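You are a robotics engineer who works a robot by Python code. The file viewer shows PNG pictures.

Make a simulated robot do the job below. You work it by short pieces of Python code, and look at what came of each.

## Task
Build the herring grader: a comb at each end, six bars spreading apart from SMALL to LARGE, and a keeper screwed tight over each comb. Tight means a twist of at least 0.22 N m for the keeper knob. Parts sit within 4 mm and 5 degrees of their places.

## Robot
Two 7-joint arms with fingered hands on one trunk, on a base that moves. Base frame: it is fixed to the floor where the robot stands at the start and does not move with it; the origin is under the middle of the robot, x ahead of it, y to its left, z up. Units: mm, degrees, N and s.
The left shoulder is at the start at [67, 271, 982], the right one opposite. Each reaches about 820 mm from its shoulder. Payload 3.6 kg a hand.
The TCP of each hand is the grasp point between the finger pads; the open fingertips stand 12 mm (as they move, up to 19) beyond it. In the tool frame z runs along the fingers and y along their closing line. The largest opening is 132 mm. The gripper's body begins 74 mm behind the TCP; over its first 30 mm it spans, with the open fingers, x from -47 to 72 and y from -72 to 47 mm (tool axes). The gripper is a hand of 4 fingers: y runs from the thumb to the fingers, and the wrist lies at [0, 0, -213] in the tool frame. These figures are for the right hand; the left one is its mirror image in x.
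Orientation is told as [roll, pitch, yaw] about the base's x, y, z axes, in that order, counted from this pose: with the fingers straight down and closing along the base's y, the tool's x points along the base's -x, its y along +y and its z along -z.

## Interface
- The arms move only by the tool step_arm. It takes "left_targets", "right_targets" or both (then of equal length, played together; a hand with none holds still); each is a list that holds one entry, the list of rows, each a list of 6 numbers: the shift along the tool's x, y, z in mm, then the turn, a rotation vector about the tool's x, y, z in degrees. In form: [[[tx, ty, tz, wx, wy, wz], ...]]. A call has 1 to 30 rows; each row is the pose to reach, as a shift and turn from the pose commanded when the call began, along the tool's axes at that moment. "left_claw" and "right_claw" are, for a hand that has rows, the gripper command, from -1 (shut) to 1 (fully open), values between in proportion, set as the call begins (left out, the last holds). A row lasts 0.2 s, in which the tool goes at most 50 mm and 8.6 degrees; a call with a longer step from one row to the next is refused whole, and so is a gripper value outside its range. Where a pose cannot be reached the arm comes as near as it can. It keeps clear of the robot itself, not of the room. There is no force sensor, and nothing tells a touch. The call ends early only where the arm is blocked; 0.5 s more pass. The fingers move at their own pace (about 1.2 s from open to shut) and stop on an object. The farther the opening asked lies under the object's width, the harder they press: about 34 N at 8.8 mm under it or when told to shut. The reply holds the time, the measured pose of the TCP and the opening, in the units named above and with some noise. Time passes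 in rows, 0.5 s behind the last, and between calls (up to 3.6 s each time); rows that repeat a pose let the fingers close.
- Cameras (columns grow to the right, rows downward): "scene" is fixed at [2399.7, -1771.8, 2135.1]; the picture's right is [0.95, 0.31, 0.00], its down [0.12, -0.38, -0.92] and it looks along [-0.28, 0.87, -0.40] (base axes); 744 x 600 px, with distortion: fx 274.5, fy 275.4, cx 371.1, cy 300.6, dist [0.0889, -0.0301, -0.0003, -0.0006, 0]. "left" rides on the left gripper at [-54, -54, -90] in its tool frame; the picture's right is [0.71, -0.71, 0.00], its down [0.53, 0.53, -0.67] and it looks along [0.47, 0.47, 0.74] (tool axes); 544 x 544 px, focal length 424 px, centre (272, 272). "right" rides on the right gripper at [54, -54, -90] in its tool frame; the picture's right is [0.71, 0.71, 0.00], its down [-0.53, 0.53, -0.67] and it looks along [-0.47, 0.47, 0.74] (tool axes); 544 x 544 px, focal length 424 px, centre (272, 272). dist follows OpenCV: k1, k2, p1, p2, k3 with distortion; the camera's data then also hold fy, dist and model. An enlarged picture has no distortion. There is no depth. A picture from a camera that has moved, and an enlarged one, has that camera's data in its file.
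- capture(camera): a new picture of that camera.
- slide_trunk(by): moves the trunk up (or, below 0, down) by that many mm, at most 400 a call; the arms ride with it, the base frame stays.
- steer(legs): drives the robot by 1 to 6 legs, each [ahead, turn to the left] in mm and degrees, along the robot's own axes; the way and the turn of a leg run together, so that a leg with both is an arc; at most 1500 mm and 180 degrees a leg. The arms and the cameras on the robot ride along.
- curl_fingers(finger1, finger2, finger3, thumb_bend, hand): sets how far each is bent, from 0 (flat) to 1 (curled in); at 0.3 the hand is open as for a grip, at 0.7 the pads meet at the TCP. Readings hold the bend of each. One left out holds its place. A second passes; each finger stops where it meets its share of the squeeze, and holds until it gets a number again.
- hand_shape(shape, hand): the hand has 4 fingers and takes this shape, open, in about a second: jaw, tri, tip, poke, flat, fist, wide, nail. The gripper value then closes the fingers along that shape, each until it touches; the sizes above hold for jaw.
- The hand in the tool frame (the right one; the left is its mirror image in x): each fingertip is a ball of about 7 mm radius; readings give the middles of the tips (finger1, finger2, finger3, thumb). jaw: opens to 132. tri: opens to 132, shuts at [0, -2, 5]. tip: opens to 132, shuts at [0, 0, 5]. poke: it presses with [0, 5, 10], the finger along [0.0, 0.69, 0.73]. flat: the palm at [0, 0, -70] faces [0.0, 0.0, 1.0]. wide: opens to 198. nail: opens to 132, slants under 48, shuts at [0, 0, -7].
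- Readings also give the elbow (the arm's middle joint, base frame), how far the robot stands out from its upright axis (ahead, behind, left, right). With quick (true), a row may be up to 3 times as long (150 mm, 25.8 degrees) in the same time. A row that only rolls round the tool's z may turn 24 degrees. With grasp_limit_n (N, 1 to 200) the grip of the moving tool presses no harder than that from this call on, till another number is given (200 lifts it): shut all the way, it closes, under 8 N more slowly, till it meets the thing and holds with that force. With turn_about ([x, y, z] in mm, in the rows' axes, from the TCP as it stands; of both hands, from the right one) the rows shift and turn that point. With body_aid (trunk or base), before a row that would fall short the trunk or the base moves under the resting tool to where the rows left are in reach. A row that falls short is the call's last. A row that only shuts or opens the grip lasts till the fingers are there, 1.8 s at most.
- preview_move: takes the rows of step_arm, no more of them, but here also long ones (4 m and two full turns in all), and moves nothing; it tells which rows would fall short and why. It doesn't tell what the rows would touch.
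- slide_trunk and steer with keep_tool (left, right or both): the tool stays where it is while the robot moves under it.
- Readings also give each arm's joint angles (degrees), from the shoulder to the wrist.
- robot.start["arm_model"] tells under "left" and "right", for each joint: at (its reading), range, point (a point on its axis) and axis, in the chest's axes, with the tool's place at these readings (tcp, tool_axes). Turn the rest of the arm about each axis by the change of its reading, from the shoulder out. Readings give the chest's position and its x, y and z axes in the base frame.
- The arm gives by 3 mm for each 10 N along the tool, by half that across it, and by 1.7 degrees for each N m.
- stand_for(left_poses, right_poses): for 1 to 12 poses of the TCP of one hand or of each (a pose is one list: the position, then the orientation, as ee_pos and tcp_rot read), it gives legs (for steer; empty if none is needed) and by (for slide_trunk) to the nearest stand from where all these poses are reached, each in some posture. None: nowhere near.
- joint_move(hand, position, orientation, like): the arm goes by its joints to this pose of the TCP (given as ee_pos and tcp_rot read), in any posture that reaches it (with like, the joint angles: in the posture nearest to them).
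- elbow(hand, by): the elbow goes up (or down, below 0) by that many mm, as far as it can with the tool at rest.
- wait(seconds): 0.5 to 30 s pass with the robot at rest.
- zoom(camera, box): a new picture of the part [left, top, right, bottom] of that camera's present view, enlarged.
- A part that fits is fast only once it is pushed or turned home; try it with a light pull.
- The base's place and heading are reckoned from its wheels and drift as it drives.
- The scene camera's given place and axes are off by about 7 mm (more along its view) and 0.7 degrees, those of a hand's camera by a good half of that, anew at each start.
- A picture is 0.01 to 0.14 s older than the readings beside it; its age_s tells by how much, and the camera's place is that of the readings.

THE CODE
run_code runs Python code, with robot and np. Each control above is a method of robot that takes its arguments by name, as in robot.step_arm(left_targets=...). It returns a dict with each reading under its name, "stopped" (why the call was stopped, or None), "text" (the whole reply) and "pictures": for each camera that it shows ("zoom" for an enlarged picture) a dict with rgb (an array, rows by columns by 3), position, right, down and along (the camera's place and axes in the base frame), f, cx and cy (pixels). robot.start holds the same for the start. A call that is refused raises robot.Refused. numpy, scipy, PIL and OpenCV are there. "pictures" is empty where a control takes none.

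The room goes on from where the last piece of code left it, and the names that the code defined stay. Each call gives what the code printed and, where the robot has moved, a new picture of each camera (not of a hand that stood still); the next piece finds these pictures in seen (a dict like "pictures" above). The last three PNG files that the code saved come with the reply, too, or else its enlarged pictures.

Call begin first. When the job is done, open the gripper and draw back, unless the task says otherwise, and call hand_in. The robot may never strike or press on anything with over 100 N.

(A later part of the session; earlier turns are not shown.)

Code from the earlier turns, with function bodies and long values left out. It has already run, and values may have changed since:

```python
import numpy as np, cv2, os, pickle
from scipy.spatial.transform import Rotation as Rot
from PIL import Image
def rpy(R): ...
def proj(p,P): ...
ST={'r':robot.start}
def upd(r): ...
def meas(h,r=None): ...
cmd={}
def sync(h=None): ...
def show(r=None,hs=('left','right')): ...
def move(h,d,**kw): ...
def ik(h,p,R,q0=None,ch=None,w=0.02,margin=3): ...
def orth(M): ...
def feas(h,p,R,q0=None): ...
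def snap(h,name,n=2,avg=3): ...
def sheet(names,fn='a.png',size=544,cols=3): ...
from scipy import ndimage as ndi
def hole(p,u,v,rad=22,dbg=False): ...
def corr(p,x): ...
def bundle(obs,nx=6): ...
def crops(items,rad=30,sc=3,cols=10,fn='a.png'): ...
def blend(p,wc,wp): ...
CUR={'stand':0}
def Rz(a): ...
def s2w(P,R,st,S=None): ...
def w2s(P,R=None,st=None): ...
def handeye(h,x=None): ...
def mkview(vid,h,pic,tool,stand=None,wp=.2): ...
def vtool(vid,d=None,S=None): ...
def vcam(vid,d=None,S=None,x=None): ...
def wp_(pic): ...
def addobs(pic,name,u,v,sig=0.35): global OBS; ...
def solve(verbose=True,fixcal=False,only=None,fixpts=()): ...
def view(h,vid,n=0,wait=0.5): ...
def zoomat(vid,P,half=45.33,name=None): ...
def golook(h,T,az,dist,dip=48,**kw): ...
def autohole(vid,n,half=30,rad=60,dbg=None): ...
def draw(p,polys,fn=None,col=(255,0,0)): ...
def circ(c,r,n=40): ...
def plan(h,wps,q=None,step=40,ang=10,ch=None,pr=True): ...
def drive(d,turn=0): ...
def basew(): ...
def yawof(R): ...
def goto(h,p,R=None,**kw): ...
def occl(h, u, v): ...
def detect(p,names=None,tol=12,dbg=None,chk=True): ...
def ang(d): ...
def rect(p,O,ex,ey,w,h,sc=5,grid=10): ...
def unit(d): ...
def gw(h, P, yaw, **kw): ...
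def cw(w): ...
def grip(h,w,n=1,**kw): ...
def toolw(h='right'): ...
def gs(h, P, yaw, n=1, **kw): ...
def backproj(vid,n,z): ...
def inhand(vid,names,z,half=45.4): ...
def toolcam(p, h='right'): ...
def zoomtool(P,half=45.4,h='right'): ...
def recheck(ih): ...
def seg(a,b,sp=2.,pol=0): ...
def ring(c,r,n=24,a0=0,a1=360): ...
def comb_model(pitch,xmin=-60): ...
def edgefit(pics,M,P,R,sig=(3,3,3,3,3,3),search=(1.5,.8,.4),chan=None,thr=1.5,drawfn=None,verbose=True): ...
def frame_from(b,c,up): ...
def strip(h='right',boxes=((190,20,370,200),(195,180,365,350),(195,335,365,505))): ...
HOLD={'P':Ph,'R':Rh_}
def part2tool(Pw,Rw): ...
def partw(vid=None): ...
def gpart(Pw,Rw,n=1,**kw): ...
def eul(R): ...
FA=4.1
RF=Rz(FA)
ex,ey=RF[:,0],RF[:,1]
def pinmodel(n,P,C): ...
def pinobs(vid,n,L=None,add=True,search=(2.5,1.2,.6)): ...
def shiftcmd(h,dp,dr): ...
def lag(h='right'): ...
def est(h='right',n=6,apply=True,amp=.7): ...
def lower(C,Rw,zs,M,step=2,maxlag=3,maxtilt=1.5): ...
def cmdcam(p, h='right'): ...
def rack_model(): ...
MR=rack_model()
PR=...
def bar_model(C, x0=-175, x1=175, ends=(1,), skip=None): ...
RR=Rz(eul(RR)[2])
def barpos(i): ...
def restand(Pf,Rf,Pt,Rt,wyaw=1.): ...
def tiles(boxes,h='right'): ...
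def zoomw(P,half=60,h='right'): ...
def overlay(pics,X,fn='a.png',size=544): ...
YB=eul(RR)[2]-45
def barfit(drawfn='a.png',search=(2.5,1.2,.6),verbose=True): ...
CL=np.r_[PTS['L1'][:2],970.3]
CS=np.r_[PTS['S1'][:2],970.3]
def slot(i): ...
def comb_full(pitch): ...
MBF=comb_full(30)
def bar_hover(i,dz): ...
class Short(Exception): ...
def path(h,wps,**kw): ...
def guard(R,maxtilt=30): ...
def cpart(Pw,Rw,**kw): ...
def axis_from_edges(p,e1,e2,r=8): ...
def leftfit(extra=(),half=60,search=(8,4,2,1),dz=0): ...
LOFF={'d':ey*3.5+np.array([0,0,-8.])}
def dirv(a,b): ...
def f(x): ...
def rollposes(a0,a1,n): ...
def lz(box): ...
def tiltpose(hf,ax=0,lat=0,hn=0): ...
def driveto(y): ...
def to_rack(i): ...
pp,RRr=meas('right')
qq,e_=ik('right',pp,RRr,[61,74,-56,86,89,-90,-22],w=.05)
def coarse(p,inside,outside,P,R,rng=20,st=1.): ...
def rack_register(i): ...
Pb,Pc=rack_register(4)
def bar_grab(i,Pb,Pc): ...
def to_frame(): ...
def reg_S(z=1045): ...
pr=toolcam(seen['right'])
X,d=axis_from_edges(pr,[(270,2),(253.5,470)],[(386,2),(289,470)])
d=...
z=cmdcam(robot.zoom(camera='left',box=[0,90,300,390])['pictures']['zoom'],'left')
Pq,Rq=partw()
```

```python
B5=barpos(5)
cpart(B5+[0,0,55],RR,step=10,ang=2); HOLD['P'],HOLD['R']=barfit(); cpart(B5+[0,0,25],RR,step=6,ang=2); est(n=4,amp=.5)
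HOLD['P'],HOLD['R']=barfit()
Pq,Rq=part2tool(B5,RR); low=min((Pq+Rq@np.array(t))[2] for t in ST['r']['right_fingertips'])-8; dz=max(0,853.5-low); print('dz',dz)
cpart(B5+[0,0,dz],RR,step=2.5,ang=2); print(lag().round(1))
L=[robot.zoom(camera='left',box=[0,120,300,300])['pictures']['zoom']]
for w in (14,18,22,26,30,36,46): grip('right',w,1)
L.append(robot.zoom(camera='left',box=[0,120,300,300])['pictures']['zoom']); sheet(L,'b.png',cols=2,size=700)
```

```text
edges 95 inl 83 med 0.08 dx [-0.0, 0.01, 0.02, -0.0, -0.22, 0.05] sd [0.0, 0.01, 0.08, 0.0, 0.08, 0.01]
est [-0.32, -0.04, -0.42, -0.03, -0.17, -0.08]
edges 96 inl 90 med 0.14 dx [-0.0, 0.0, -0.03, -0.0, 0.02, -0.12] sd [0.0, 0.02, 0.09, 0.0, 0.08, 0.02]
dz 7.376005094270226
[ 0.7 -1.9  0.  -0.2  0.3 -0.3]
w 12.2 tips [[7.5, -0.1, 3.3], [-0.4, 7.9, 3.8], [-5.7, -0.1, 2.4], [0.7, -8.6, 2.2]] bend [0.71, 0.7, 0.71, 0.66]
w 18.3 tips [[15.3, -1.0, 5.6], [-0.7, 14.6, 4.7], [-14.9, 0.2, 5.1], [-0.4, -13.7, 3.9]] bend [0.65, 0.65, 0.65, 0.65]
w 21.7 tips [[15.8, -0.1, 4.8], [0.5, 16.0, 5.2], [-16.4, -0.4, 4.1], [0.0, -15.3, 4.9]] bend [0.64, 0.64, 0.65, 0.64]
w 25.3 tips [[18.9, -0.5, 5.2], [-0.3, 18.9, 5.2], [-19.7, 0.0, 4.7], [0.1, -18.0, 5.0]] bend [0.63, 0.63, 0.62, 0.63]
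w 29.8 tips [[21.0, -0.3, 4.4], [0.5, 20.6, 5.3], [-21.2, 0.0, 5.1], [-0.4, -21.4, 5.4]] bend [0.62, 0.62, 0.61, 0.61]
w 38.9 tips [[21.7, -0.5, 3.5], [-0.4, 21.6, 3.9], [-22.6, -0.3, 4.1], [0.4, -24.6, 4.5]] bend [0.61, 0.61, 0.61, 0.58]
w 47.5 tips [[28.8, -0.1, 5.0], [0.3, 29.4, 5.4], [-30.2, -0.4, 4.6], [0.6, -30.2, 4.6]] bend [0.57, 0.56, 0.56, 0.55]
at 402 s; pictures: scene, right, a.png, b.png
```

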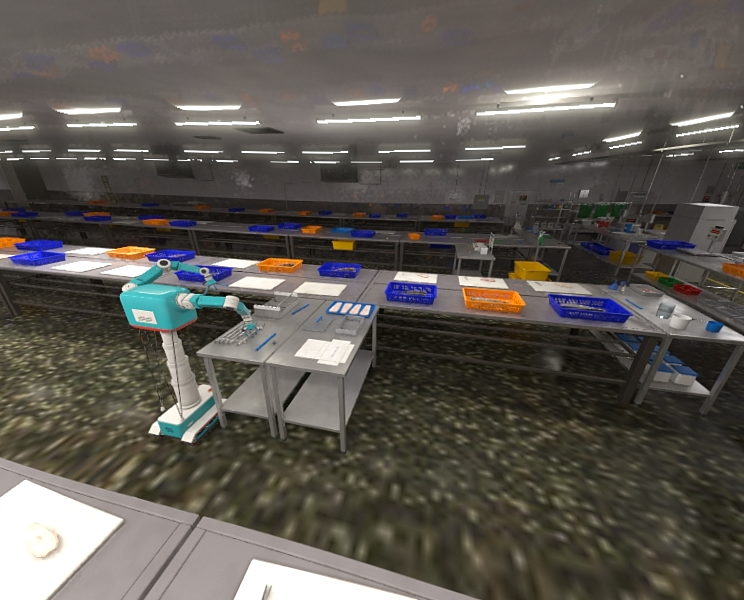

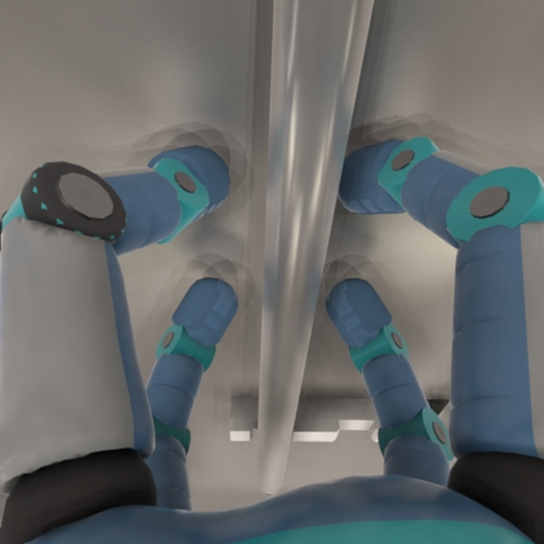

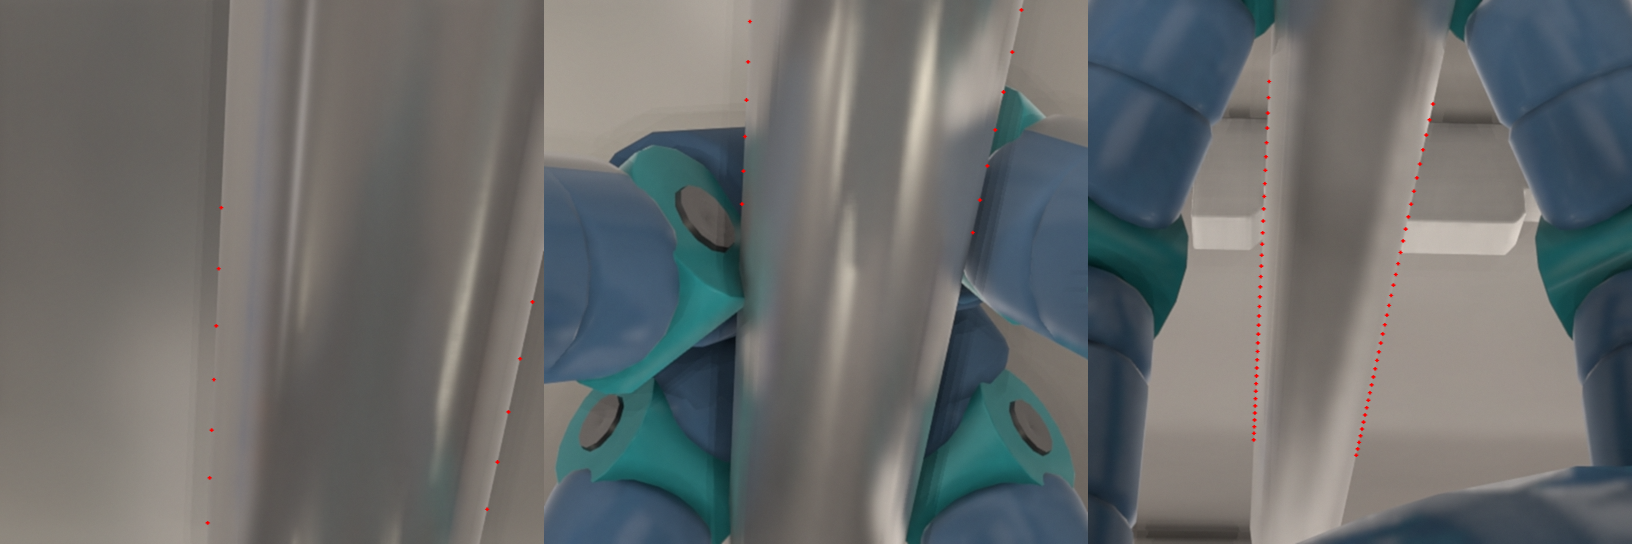

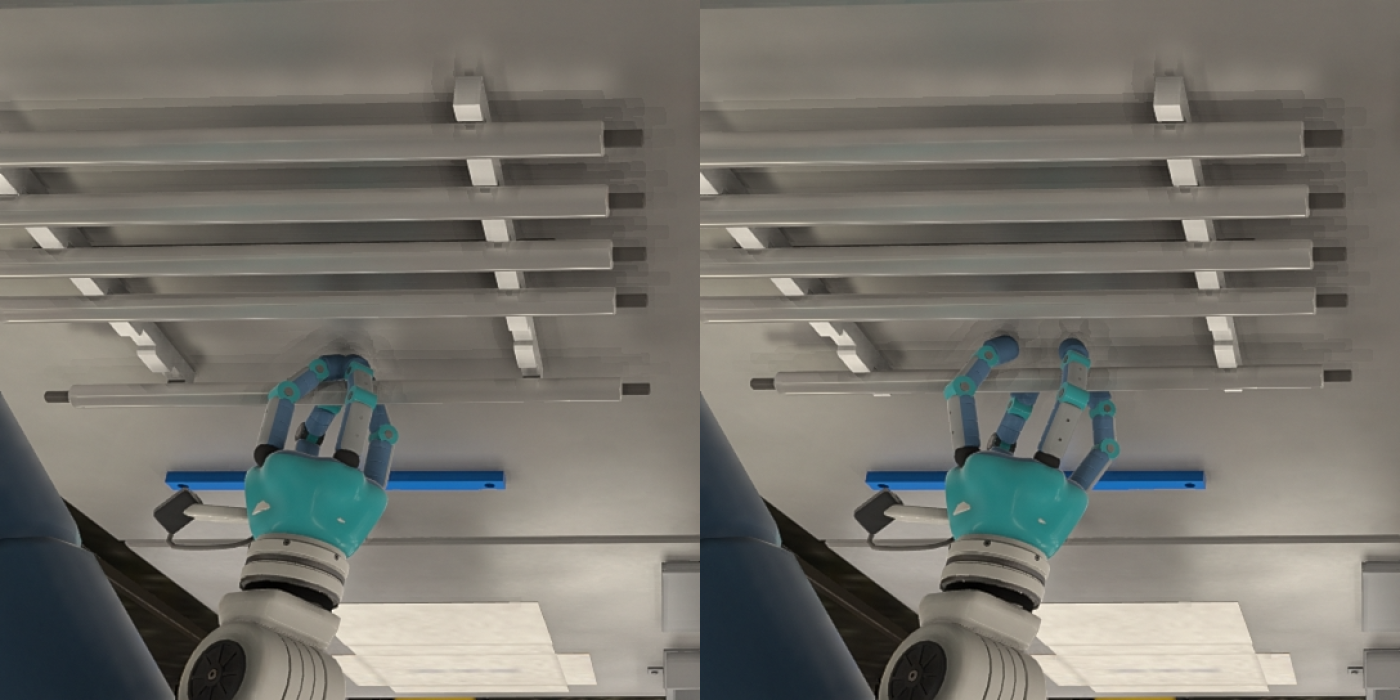

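```python
def bar_grab(i,Pb,Pc,depth=5.5):
    B=barpos(i); B=B+RR@np.array([(RR.T@(Pb-B))[0]+.5,(RR.T@(Pc-B))[1],0])
    yaw=YB+np.degrees(((RR.T@(Pb-Pc))[1])/230)
    gw('right',B+[0,0,22],yaw,step=12); est(n=2,amp=.5); gw('right',B+[0,0,4.5],yaw,step=5); est(n=4,amp=.5)
    for it in range(3):
        Pq,Rq=s2w(*cmd['right'],CUR['stand']); HOLD['P'],HOLD['R']=Rq.T@(B-Pq),Rq.T@RR
        Po,Ro=barfit(None,verbose=False); off=Rq@Po; off-=RR[:,0]*(off@RR[:,0]); print('bar from TCP',off)
        assert np.linalg.norm(off)<9
        if abs(off[2]+depth)<.6 and np.linalg.norm(off[:2])<.8 and it>0: break
        gw('right',np.r_[(Pq+off*.8)[:2]+RR[:2,0]*((B-Pq)@RR[:,0]),Pq[2]+(off[2]+depth)*.8],yaw)
    HOLD['P']=np.array([0,0,depth]); grip('right',32,2); grip('right',0,3)
    assert 24<ST['r']['right_gripper_width']<34
    HOLD['P'],HOLD['R']=barfit(None); print(HOLD['P'])
    move('right',[0,0,20],step=5); move('right',[0,0,30],step=10)
    HOLD['P'],HOLD['R']=barfit(); print(HOLD['P'],eul(partw()[1]),lag().round(1))
    assert 22<ST['r']['right_gripper_width']<34 and np.linalg.norm(HOLD['P'])<8 and abs(eul(partw()[1])[1])<2
move('right',[0,0,45],step=8); gw('right',[*barpos(5)[:2],935],YB,step=15); est(n=4)
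Pb,Pc=rack_register(5); os.replace('a.png','b.png')
bar_grab(5,Pb,Pc)
```

```text
est [0.27, -0.07, 0.76, 0.14, 0.11, -0.26]
coarse [80.2  0.   1. ]
edges 36 inl 30 med 0.27 dx [0.55, -0.99, -0.0, 0.0, 0.0, 0.0] sd [0.08, 0.06, 0.0, 0.0, 0.0, 0.0]
restand [0.05, -0.55, 0.0] 0.0
edges 32 inl 29 med 0.47 dx [0.53, 2.24, -0.0, -0.0, 0.0, 0.0] sd [0.09, 0.07, 0.0, 0.0, 0.0, 0.0]
bar end off [ 0.5  2.2 -0. ]
edges 32 inl 32 med 0.7 dx [0.0, 0.83, -0.0, -0.0, -0.0, 0.0] sd [0.0, 0.03, 0.0, 0.0, 0.0, 0.0]
bar middle off [ 0.   0.8 -0. ]
est [0.39, 0.2, -0.07, 0.08, 0.1, -0.12]
est [0.49, -0.29, 0.15, -0.29, 0.09, 0.25]
bar from TCP [ 0.4  0.  -5.6]
bar from TCP [ 0.1  0.  -5. ]
w 31.8 tips [[21.7, 0.2, 5.5], [-0.1, 23.8, 4.9], [-21.8, 0.1, 5.0], [0.2, -21.9, 4.7]] bend [0.61, 0.6, 0.61, 0.6]
w 23.0 tips [[15.9, 0.2, 4.1], [-0.2, 15.3, 3.1], [-15.3, -0.4, 4.8], [0.6, -15.2, 3.7]] bend [0.65, 0.66, 0.66, 0.63]
Traceback (most recent call last):
  File "code75", line 20, in <module>
    bar_grab(5,Pb,Pc)
    ~~~~~~~~^^^^^^^^^
  File "code75", line 13, in bar_grab
    assert 24<ST['r']['right_gripper_width']<34
           ^^^^^^^^^^^^^^^^^^^^^^^^^^^^^^^^^^^^
AssertionError
at 414 s; pictures: scene, right, b.png
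```

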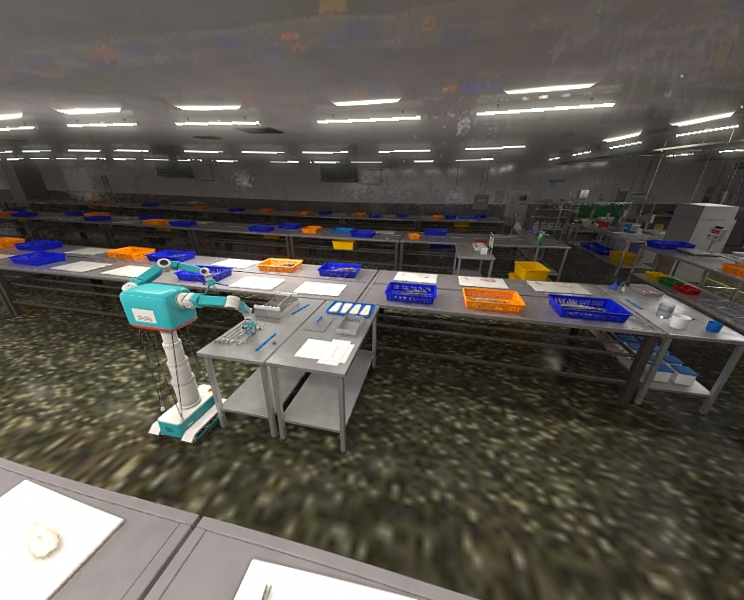

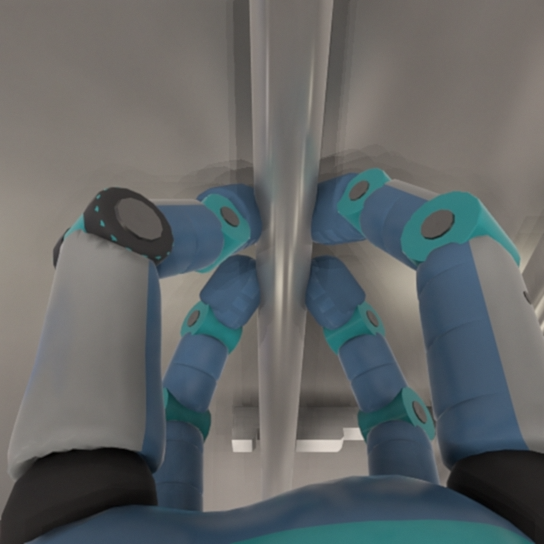

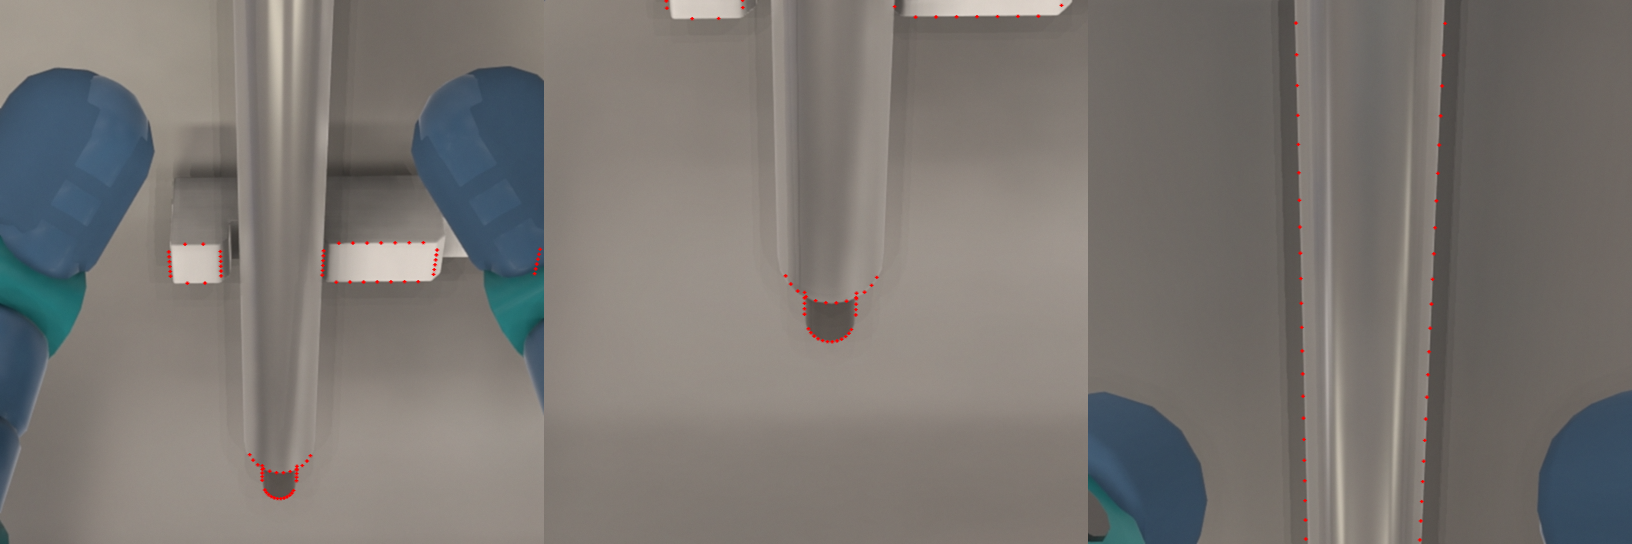

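```python
def bar_lift():
    HOLD['P'],HOLD['R']=barfit(None); print(HOLD['P'])
    move('right',[0,0,20],step=5); move('right',[0,0,30],step=10)
    HOLD['P'],HOLD['R']=barfit(); print(HOLD['P'],eul(partw()[1]),lag().round(1))
    assert 20<ST['r']['right_gripper_width']<34 and 1.5<HOLD['P'][2]<8 and abs(eul(partw()[1])[1])<2
bar_lift(); to_frame(); reg_S(); show()
```

```text
edges 100 inl 100 med 0.07 dx [-0.0, 0.04, 2.44, -0.0, -0.78, 0.16] sd [0.0, 0.01, 0.12, 0.0, 0.11, 0.01]
[0.  0.  3.1]
edges 99 inl 86 med 0.17 dx [0.0, -0.01, 0.01, -0.0, 0.06, -0.02] sd [0.0, 0.01, 0.14, 0.0, 0.13, 0.01]
[0.  0.  3.1] [-0.07, -0.5, 94.51] [-1.7 -0.9 -1.3 -0.2 -0.1  0.2]
stand 11 [181.3, 221.6, 93.4] None
(array([181.2, 229. ]), np.float64(94.01), np.float64(259.2))
edges 98 inl 81 med 0.28 dx [0.0, 0.02, -0.04, -0.0, 0.01, 0.03] sd [0.0, 0.02, 0.16, 0.0, 0.14, 0.01]
[0.  0.  3.1]
est [-0.0, 0.52, 0.26, 0.07, -0.27, 0.31]
coarse [69. -5.  2.]
edges 167 inl 165 med 0.1 dx [0.59, 0.75, -1.78, 0.0, -0.0, 0.17] sd [0.03, 0.04, 0.07, 0.0, 0.0, 0.01]
restand [4.6, -2.43, 1.78] -0.17
left [ 223.8  713.3 1153.3] [  16.6   15.9 -129.4] w 195.3 q [ 116   23 -107   72  -38   52   97] el [ -76  533 1429]
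right [ 606.2  731.9 1047.5] [-0.7  0.2 49. ] w 23.1 q [ 54  72 -48  85  85 -92 -22] el [ 707  462 1259]
 t 428.0 base [181.3, 221.2, 93.4] chest [181.3, 225.1, 1276.3] trunk [-553.0, 122.0] stopped None
at 428 s; pictures: scene, right, left, a.png, c.png
```

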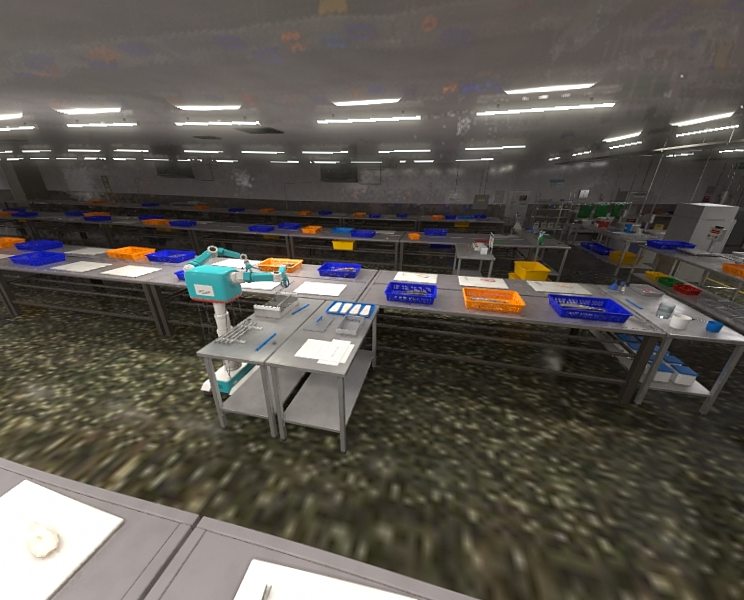

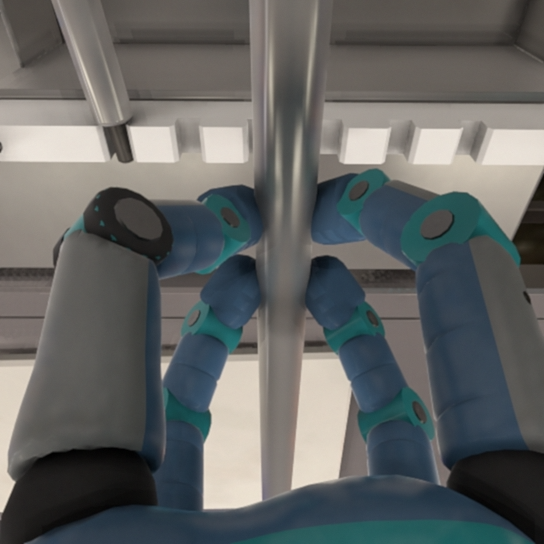

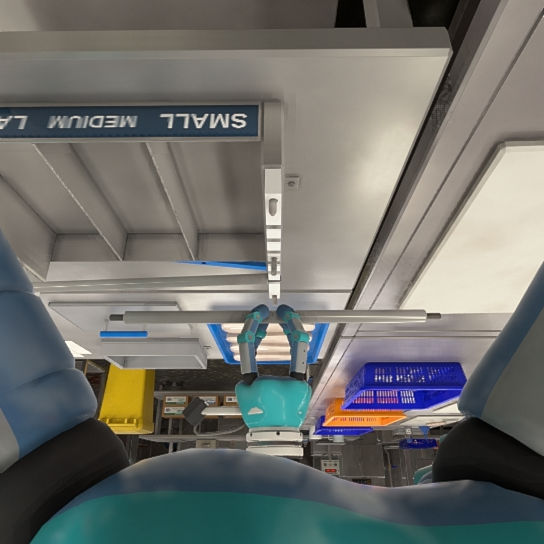

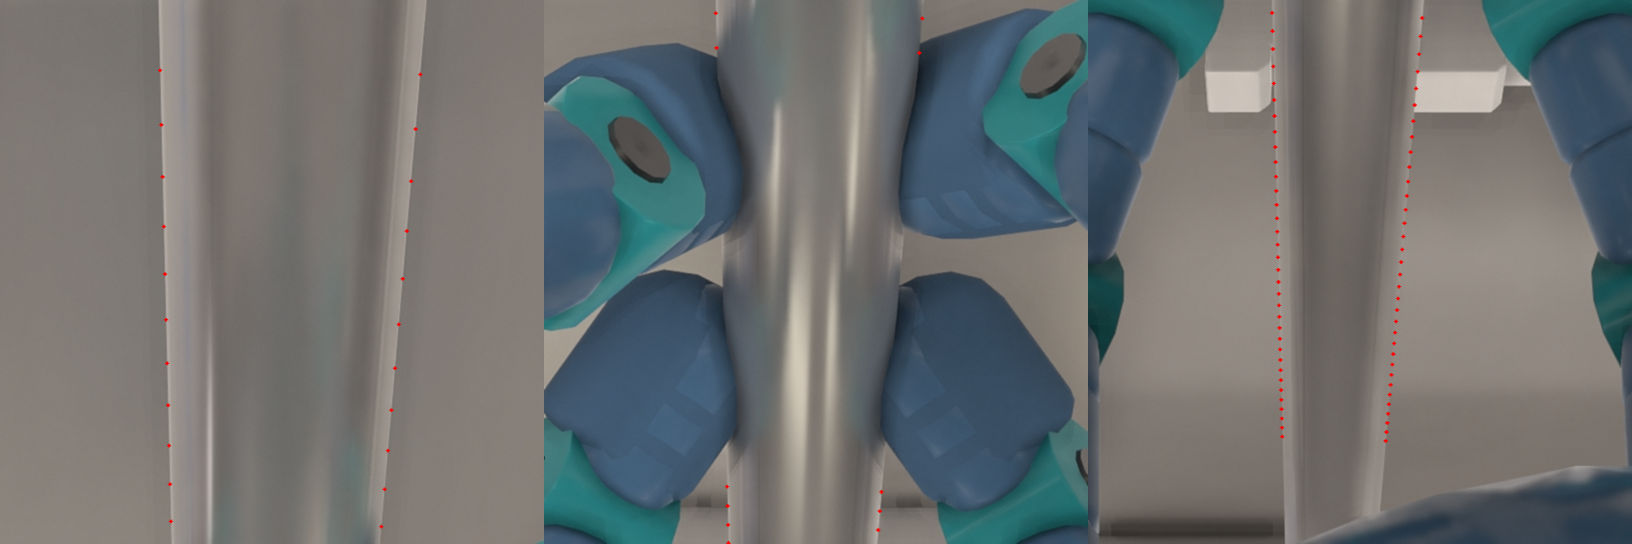

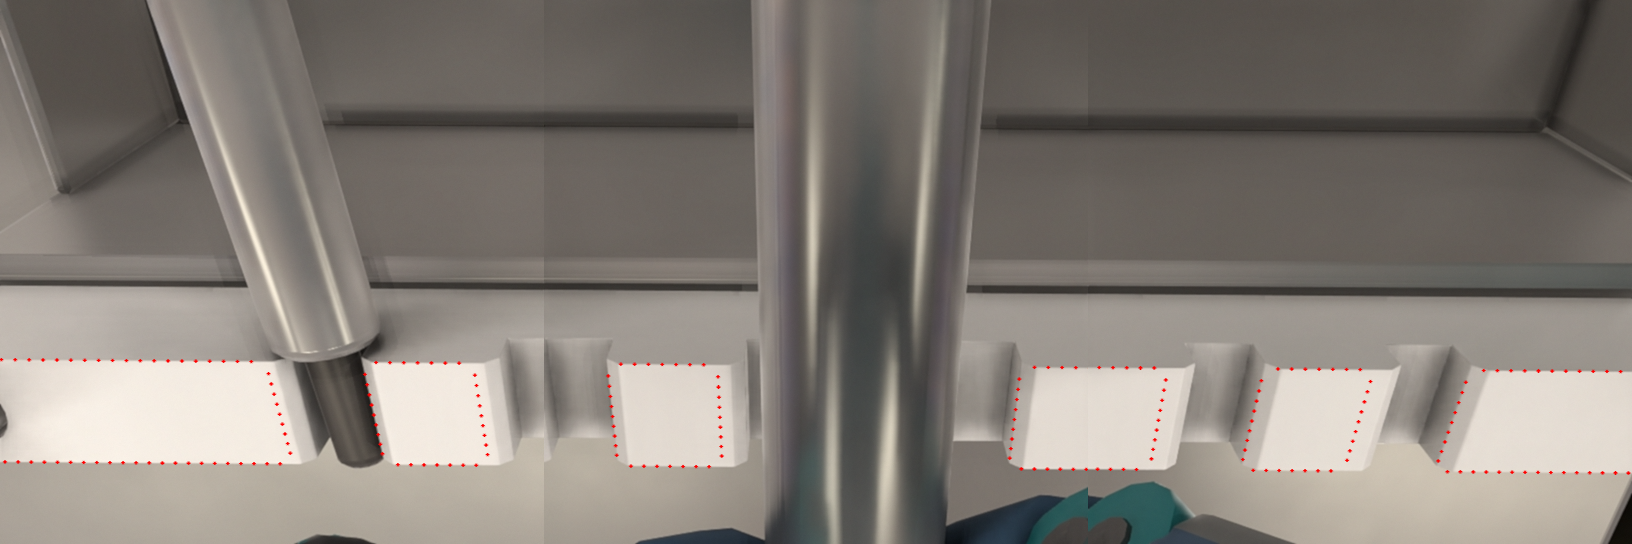

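```python
def comb_steep(pitch):
    M=[m for m in comb_full(pitch) if m[3]>.5]
    for i in range(6):
        for s in (-5,5): M+=seg([pitch*(i-2.5)+s,-6,-2],[pitch*(i-2.5)+s,7,-2],1.2)
    return np.array(M)
MBS=comb_steep(30); PLACED=[5]
def reg_S(z=1045):
    cpart(np.r_[CS[:2],z],Rz(FA+90),step=30); est(n=4)
    zz=tiles([(0,0,190,190),(177,0,367,190),(354,0,544,190)]); full=cmdcam(robot.capture(camera='right')['pictures']['right'])
    q=[cmdcam(p) for p in zz]; C=RF.T@(q[0]['position']-CS)
    xs=[s*x for s in(-1,1) for x in (21,24,27,30,33,36,39,51,54,57,60,63,66,69,81,84,88)]
    ins=np.array([[x,y,-1.7] for x in xs for y in (-7,-3,3,7)]); out=np.array([[x,y,-1.7] for x in xs[::2] for y in (-10,10)]+[[s*x,y,-1.7] for s in (-1,1) for x in (41.5,45,48.5,71.5,78.5) for y in (-6,-3,0,3,6)])
    P0_=coarse(full,ins,out,CS,RF,rng=14)+[0,0,-1.7]
    M=MBS[(np.abs(MBS[:,0]-C[0])>17)]
    Pf,Rf=edgefit(q,M,P0_,RF,sig=(4,3,2,.001,.001,1),search=(2,1.2,.6),thr=4)
    overlay(q,M[:,:3]@Rf.T+Pf,fn='c.png'); restand(Pf,Rf,CS,RF)
reg_S()
def leftfit(search=(4,2,1)):
    sync('left'); z=cmdcam(zoomw(CS+LOFF['d'],60,h='left'),'left')
    M=MBF[(MBF[:,3]>.5)|np.isin(np.round(MBF[:,0]),[-82,-52,-22,38,68,140])]
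    M=M[~((M[:,0]>-2)&(M[:,0]<55)&(M[:,3]<.5))]
    Pf,Rf=edgefit([z],M,CS+LOFF['d'],RF,sig=(.001,8,8,.001,.001,.001),search=search,thr=4); LOFF['d']=Pf-CS; print('left off',LOFF['d'])
def lzw(P,half=45.4):
    z=cmdcam(zoomw(P+LOFF['d'],half,h='left'),'left'); z['position']=z['position']-LOFF['d']; return z
def bar_end_left(Cw,Rw,fn='a.png'):
    z=lzw(Cw+Rw[:,0]*175); Cc=Rw.T@(z['position']-Cw)
    a=np.arctan2(Cc[2],Cc[1]); M=list(bar_model(Cc,140,176,ends=()))
    for t in a+np.radians(np.linspace(-50,50,10)): M.append([198,3.9*np.cos(t),3.9*np.sin(t),0,-np.sin(t),np.cos(t)]); M.append([180,7.7*np.cos(t*1),7.7*np.sin(t*1),0,-np.sin(t),np.cos(t)])
    M=np.array(M+list(bar_model(Cc,0,0)[:2*5]))
    Pf,Rf=edgefit([z],M,Cw,Rw,sig=(4,.001,3,.001,.001,.001),search=(3,1.5,.7),thr=3,verbose=False)
    overlay([z],np.vstack([M[:,:3]@Rf.T+Pf,MBF[::2,:3]@RF.T+CS]),fn=fn,size=800); d=Rw.T@(Pf-Cw); print('left sees end off (axial, -, up)',d.round(1)); return d
def bar_hover(i):
    Cs,Rs=slot(i)
    cpart(Cs+[0,0,70],Rs,step=30); HOLD['P'],HOLD['R']=barfit(None,verbose=False)
    cpart(Cs+[0,0,35],Rs,step=10); cpart(Cs+[0,0,21],Rs,step=4); est(n=6,amp=.5); cpart(Cs+[0,0,20],Rs)
    leftfit(); return bar_end_left(Cs+[0,0,20],Rs)
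d_=bar_hover(4)
```

```text
est [-0.27, 0.21, -0.79, -0.2, 0.17, -0.35]
coarse [73.2 -2.   0. ]
edges 215 inl 214 med 0.5 dx [0.35, 0.08, 0.84, -0.0, -0.0, 0.0] sd [0.02, 0.03, 0.06, 0.0, 0.0, 0.02]
restand [1.65, 0.04, 0.86] 0.0
est [1.05, 0.64, -0.86, 0.02, 0.06, 0.13]
edges 209 inl 190 med 0.73 dx [0.0, -1.03, -0.0, 0.0, 0.0, 0.0] sd [0.0, 0.04, 0.06, 0.0, 0.0, 0.0]
left off [-0.2  3.4 -9. ]
left sees end off (axial, -, up) [1.6 0.  1.5]
at 441 s; pictures: scene, right, c.png, a.png
```

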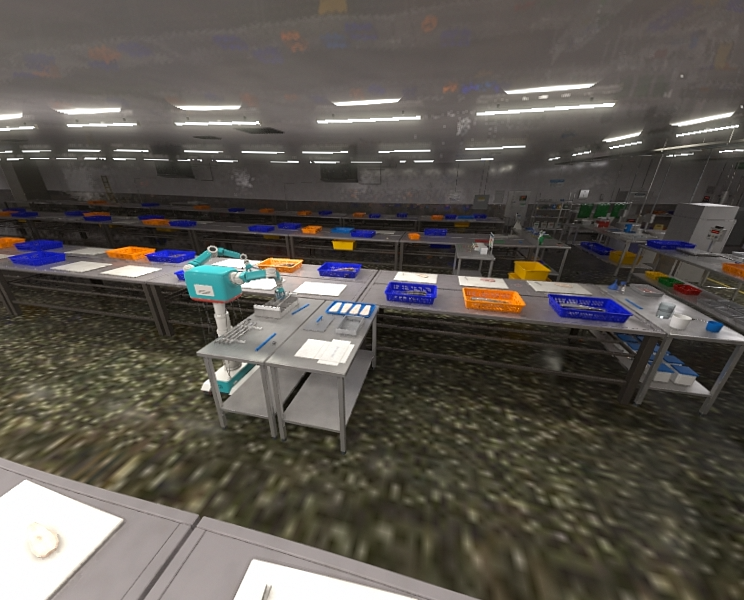

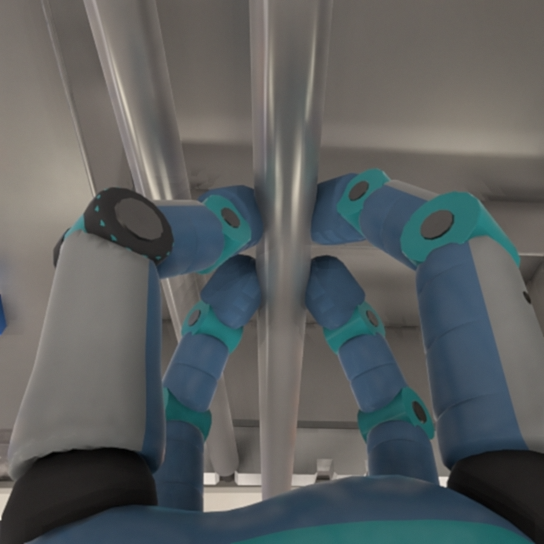

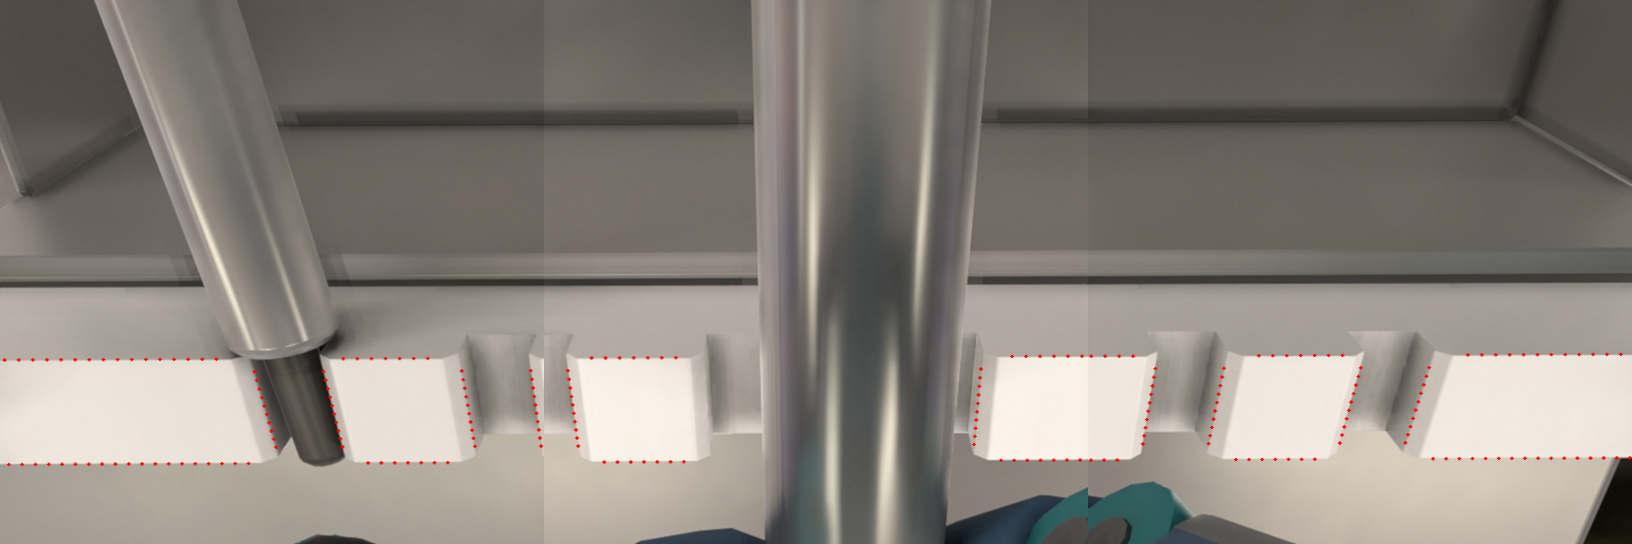

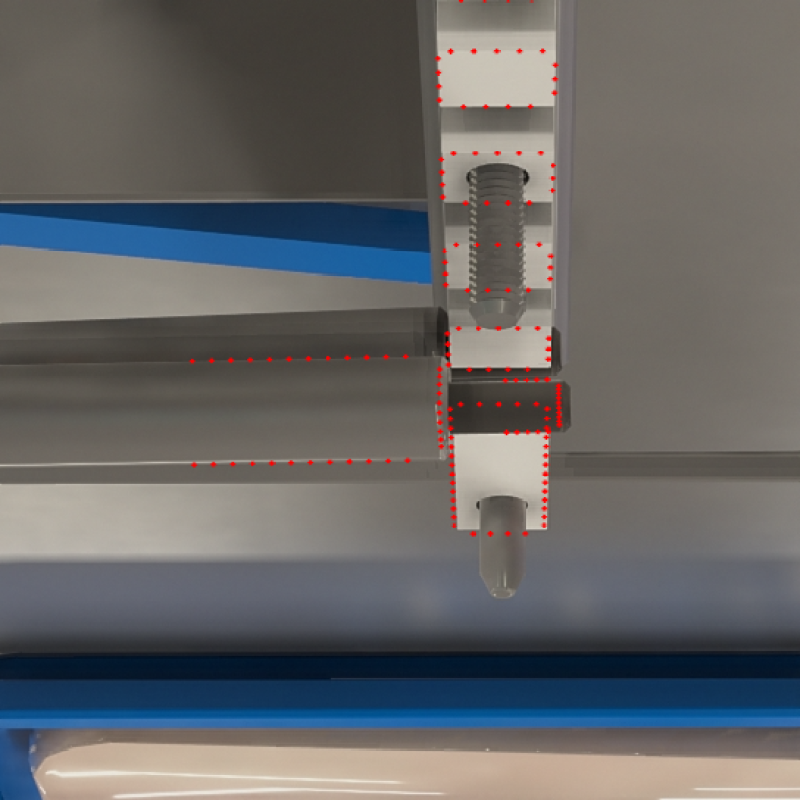

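```python
def pin_end(Cw,Rw,L=None):
    z=lzw(Cw+Rw[:,0]*175); g=ndi.gaussian_filter(z['rgb'].astype(float).mean(2),1); ss=np.arange(188,208,.1); pr=0
    for dz in (-1,0,1):
        uv=proj(z,Cw+ss[:,None]*Rw[:,0]+[0,0,dz])-.5; pr=pr+ndi.map_coordinates(g,[uv[:,1],uv[:,0]],order=1)/3
    lo=np.median(pr[:40]); j=np.nonzero(pr>lo+.6*(np.min(pr[-30:]) -lo))[0]; j=j[j>20][0]; s=ss[j]
    print('pin end',round(s-198,1),'dark',round(lo),'bg',round(pr[-20:].mean()))
    if L is not None:
        im=z['rgb'].copy(); u,v=proj(z,Cw+s*Rw[:,0]); cv2.circle(im,(int(u),int(v)),2,(255,0,0),-1); L.append(dict(rgb=im))
    return s-198
def bar_align(i,L):
    Cs,Rs=slot(i)
    for it in range(3):
        d=pin_end(Cs+[0,0,20],Rs,L); assert abs(d)<6
        if abs(d)<.7: break
        HOLD['P']=HOLD['P']+HOLD['R'][:,0]*d*.8; cpart(Cs+[0,0,20.5],Rs); cpart(Cs+[0,0,20],Rs); leftfit((2,1))
def bar_lower(i,L,zs=(11,6,2,0)):
    Cs,Rs=slot(i)
    for dz in zs:
        cpart(Cs+[0,0,dz],Rs,step=1.5); l=lag(); Pn,Rn=barfit(None,verbose=False)
        d=np.r_[HOLD['R'].T@(Pn-HOLD['P']),Rot.from_matrix(HOLD['R'].T@Rn).as_rotvec(degrees=True)]
        print(dz,'lag',l.round(1).tolist(),'in hand',d.round(1).tolist())
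        if dz in (6,0): L.append(lzw(Cs+Rs[:,0]*175))
        assert abs(d[4])<1.2 and l[2]+d[2]<4
L=[]
try: bar_align(4,L); bar_lower(4,L)
finally: sheet(L,cols=3,size=500)
```

```text
pin end 3.3 dark 61 bg 105
edges 209 inl 180 med 0.8 dx [0.0, 0.1, 0.04, -0.0, 0.0, 0.0] sd [0.0, 0.04, 0.06, 0.0, 0.0, 0.0]
left off [-0.3  3.5 -8.9]
pin end 0.1 dark 63 bg 112
11 lag [0.1, -0.5, -0.1, 0.1, 0.1, 0.1] in hand [0.0, -0.0, 0.0, 0.0, -0.0, -0.0]
6 lag [-0.9, 0.2, 0.2, 0.1, 0.1, 0.1] in hand [-0.0, -0.0, 0.0, -0.0, -0.0, 0.0]
2 lag [-1.2, -1.2, 1.1, -0.0, -0.1, 0.2] in hand [-0.0, -0.0, -0.0, -0.0, 1.0, -0.0]
0 lag [-1.3, -0.8, 2.3, -0.0, -0.1, 0.2] in hand [0.0, -0.1, 0.1, -0.0, 0.9, 0.1]
at 447 s; pictures: scene, right, a.png
```

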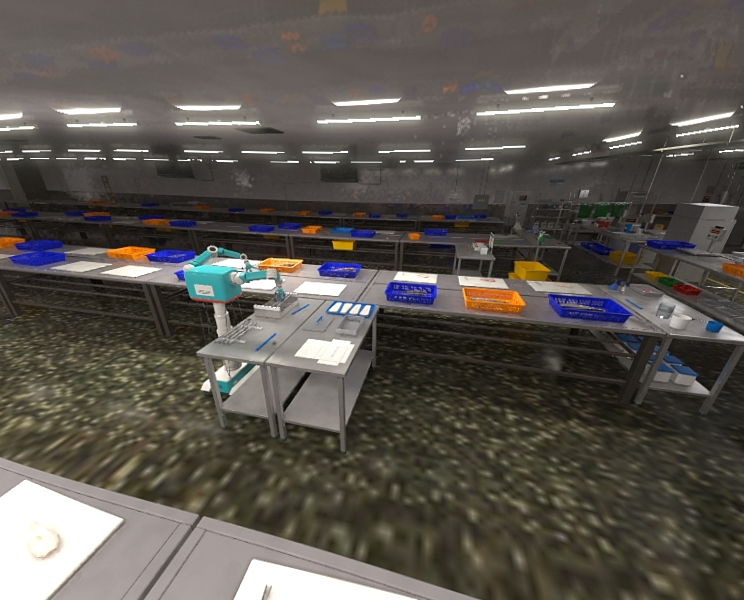

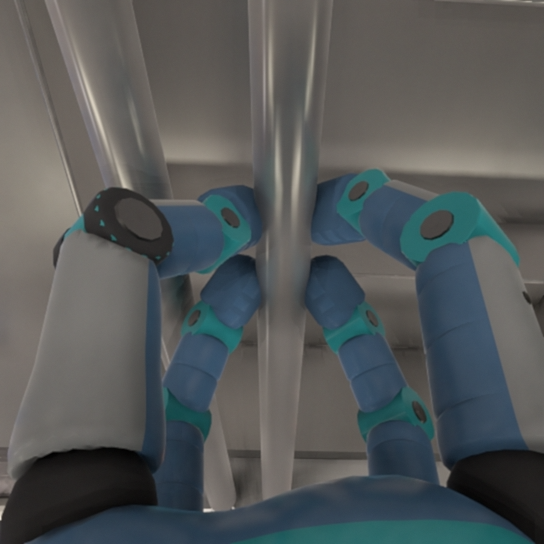

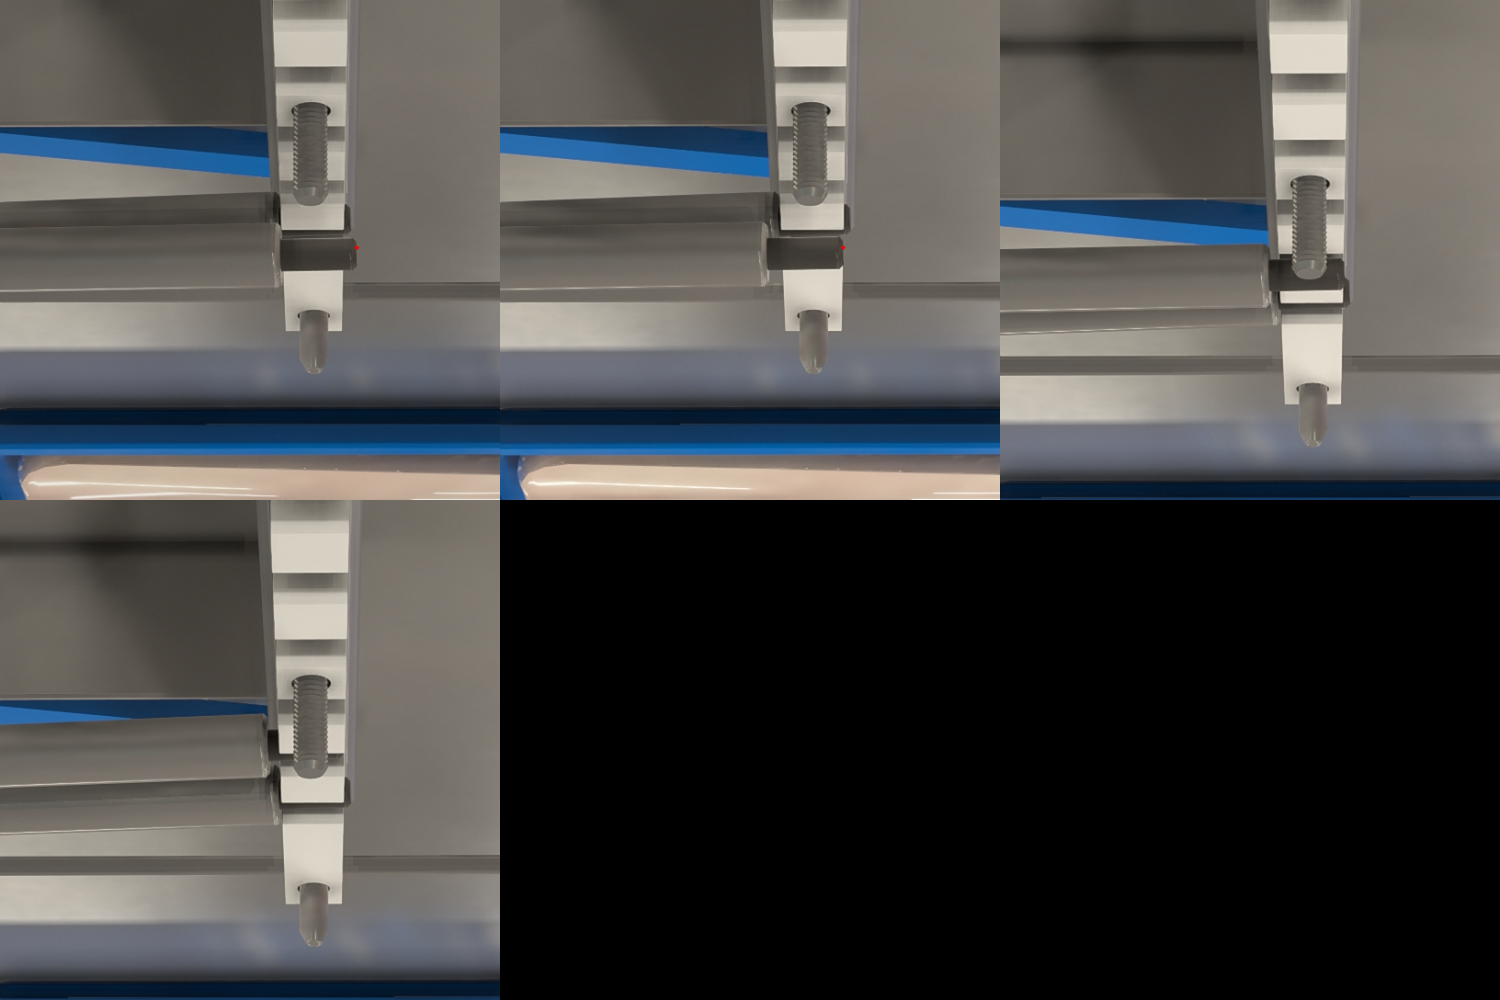

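```python
def endviews():
    s=robot.zoom(camera='scene',box=[250,298,290,323])['pictures']['zoom']
    l=lzw(CL+ex*20+ey*20,45.4)
    Image.fromarray(np.hstack([cv2.resize(s['rgb'],(675,544)),l['rgb']])).save('b.png')
endviews()
```

```text
at 447 s; pictures: b.png
```

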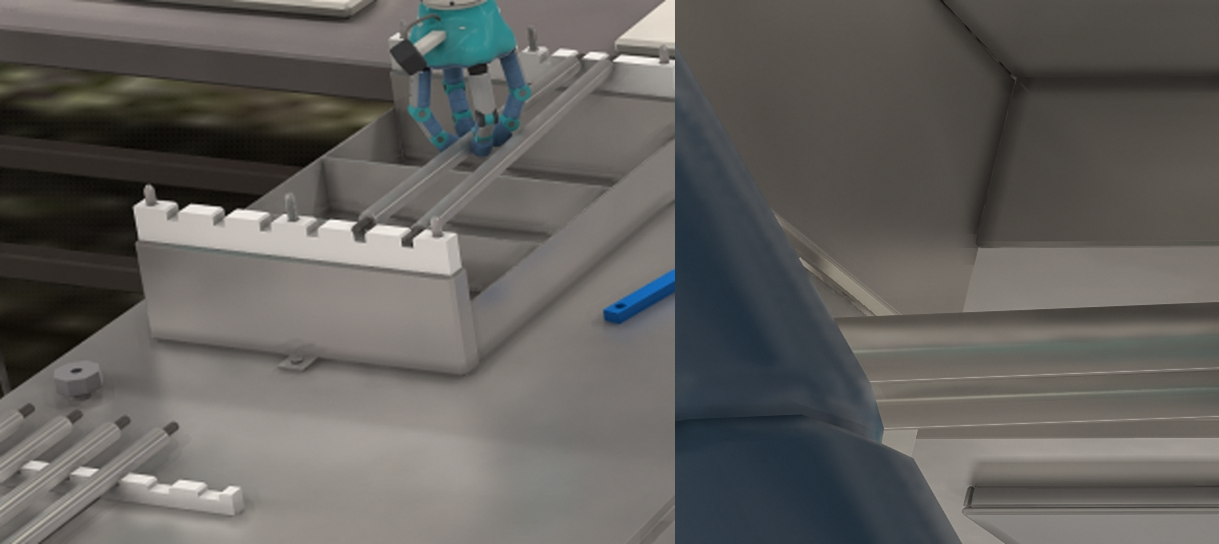

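```python
Cs,Rs=slot(4)
cpart(Cs+[0,0,2.5]+Rs[:,0]*1.5,Rs,step=1)
for dz in (0,-1.5):
    cpart(Cs+[0,0,dz]+Rs[:,0]*1.5,Rs,step=1); l=lag(); Pn,Rn=barfit(None,verbose=False)
    print(dz,l.round(1),np.r_[HOLD['R'].T@(Pn-HOLD['P']),Rot.from_matrix(HOLD['R'].T@Rn).as_rotvec(degrees=True)].round(1))
endviews(); sheet([lzw(Cs+Rs[:,0]*175)],cols=1)
```

```text
0 [ 0.1 -0.5  3.   0.1 -0.1  0.2] [ 0.  -0.1  0.1 -0.   1.1  0.1]
-1.5 [ 0.3 -0.5  4.1  0.2 -0.1  0.2] [ 0.  -0.1  0.2 -0.   1.   0.1]
at 451 s; pictures: scene, b.png, a.png
```

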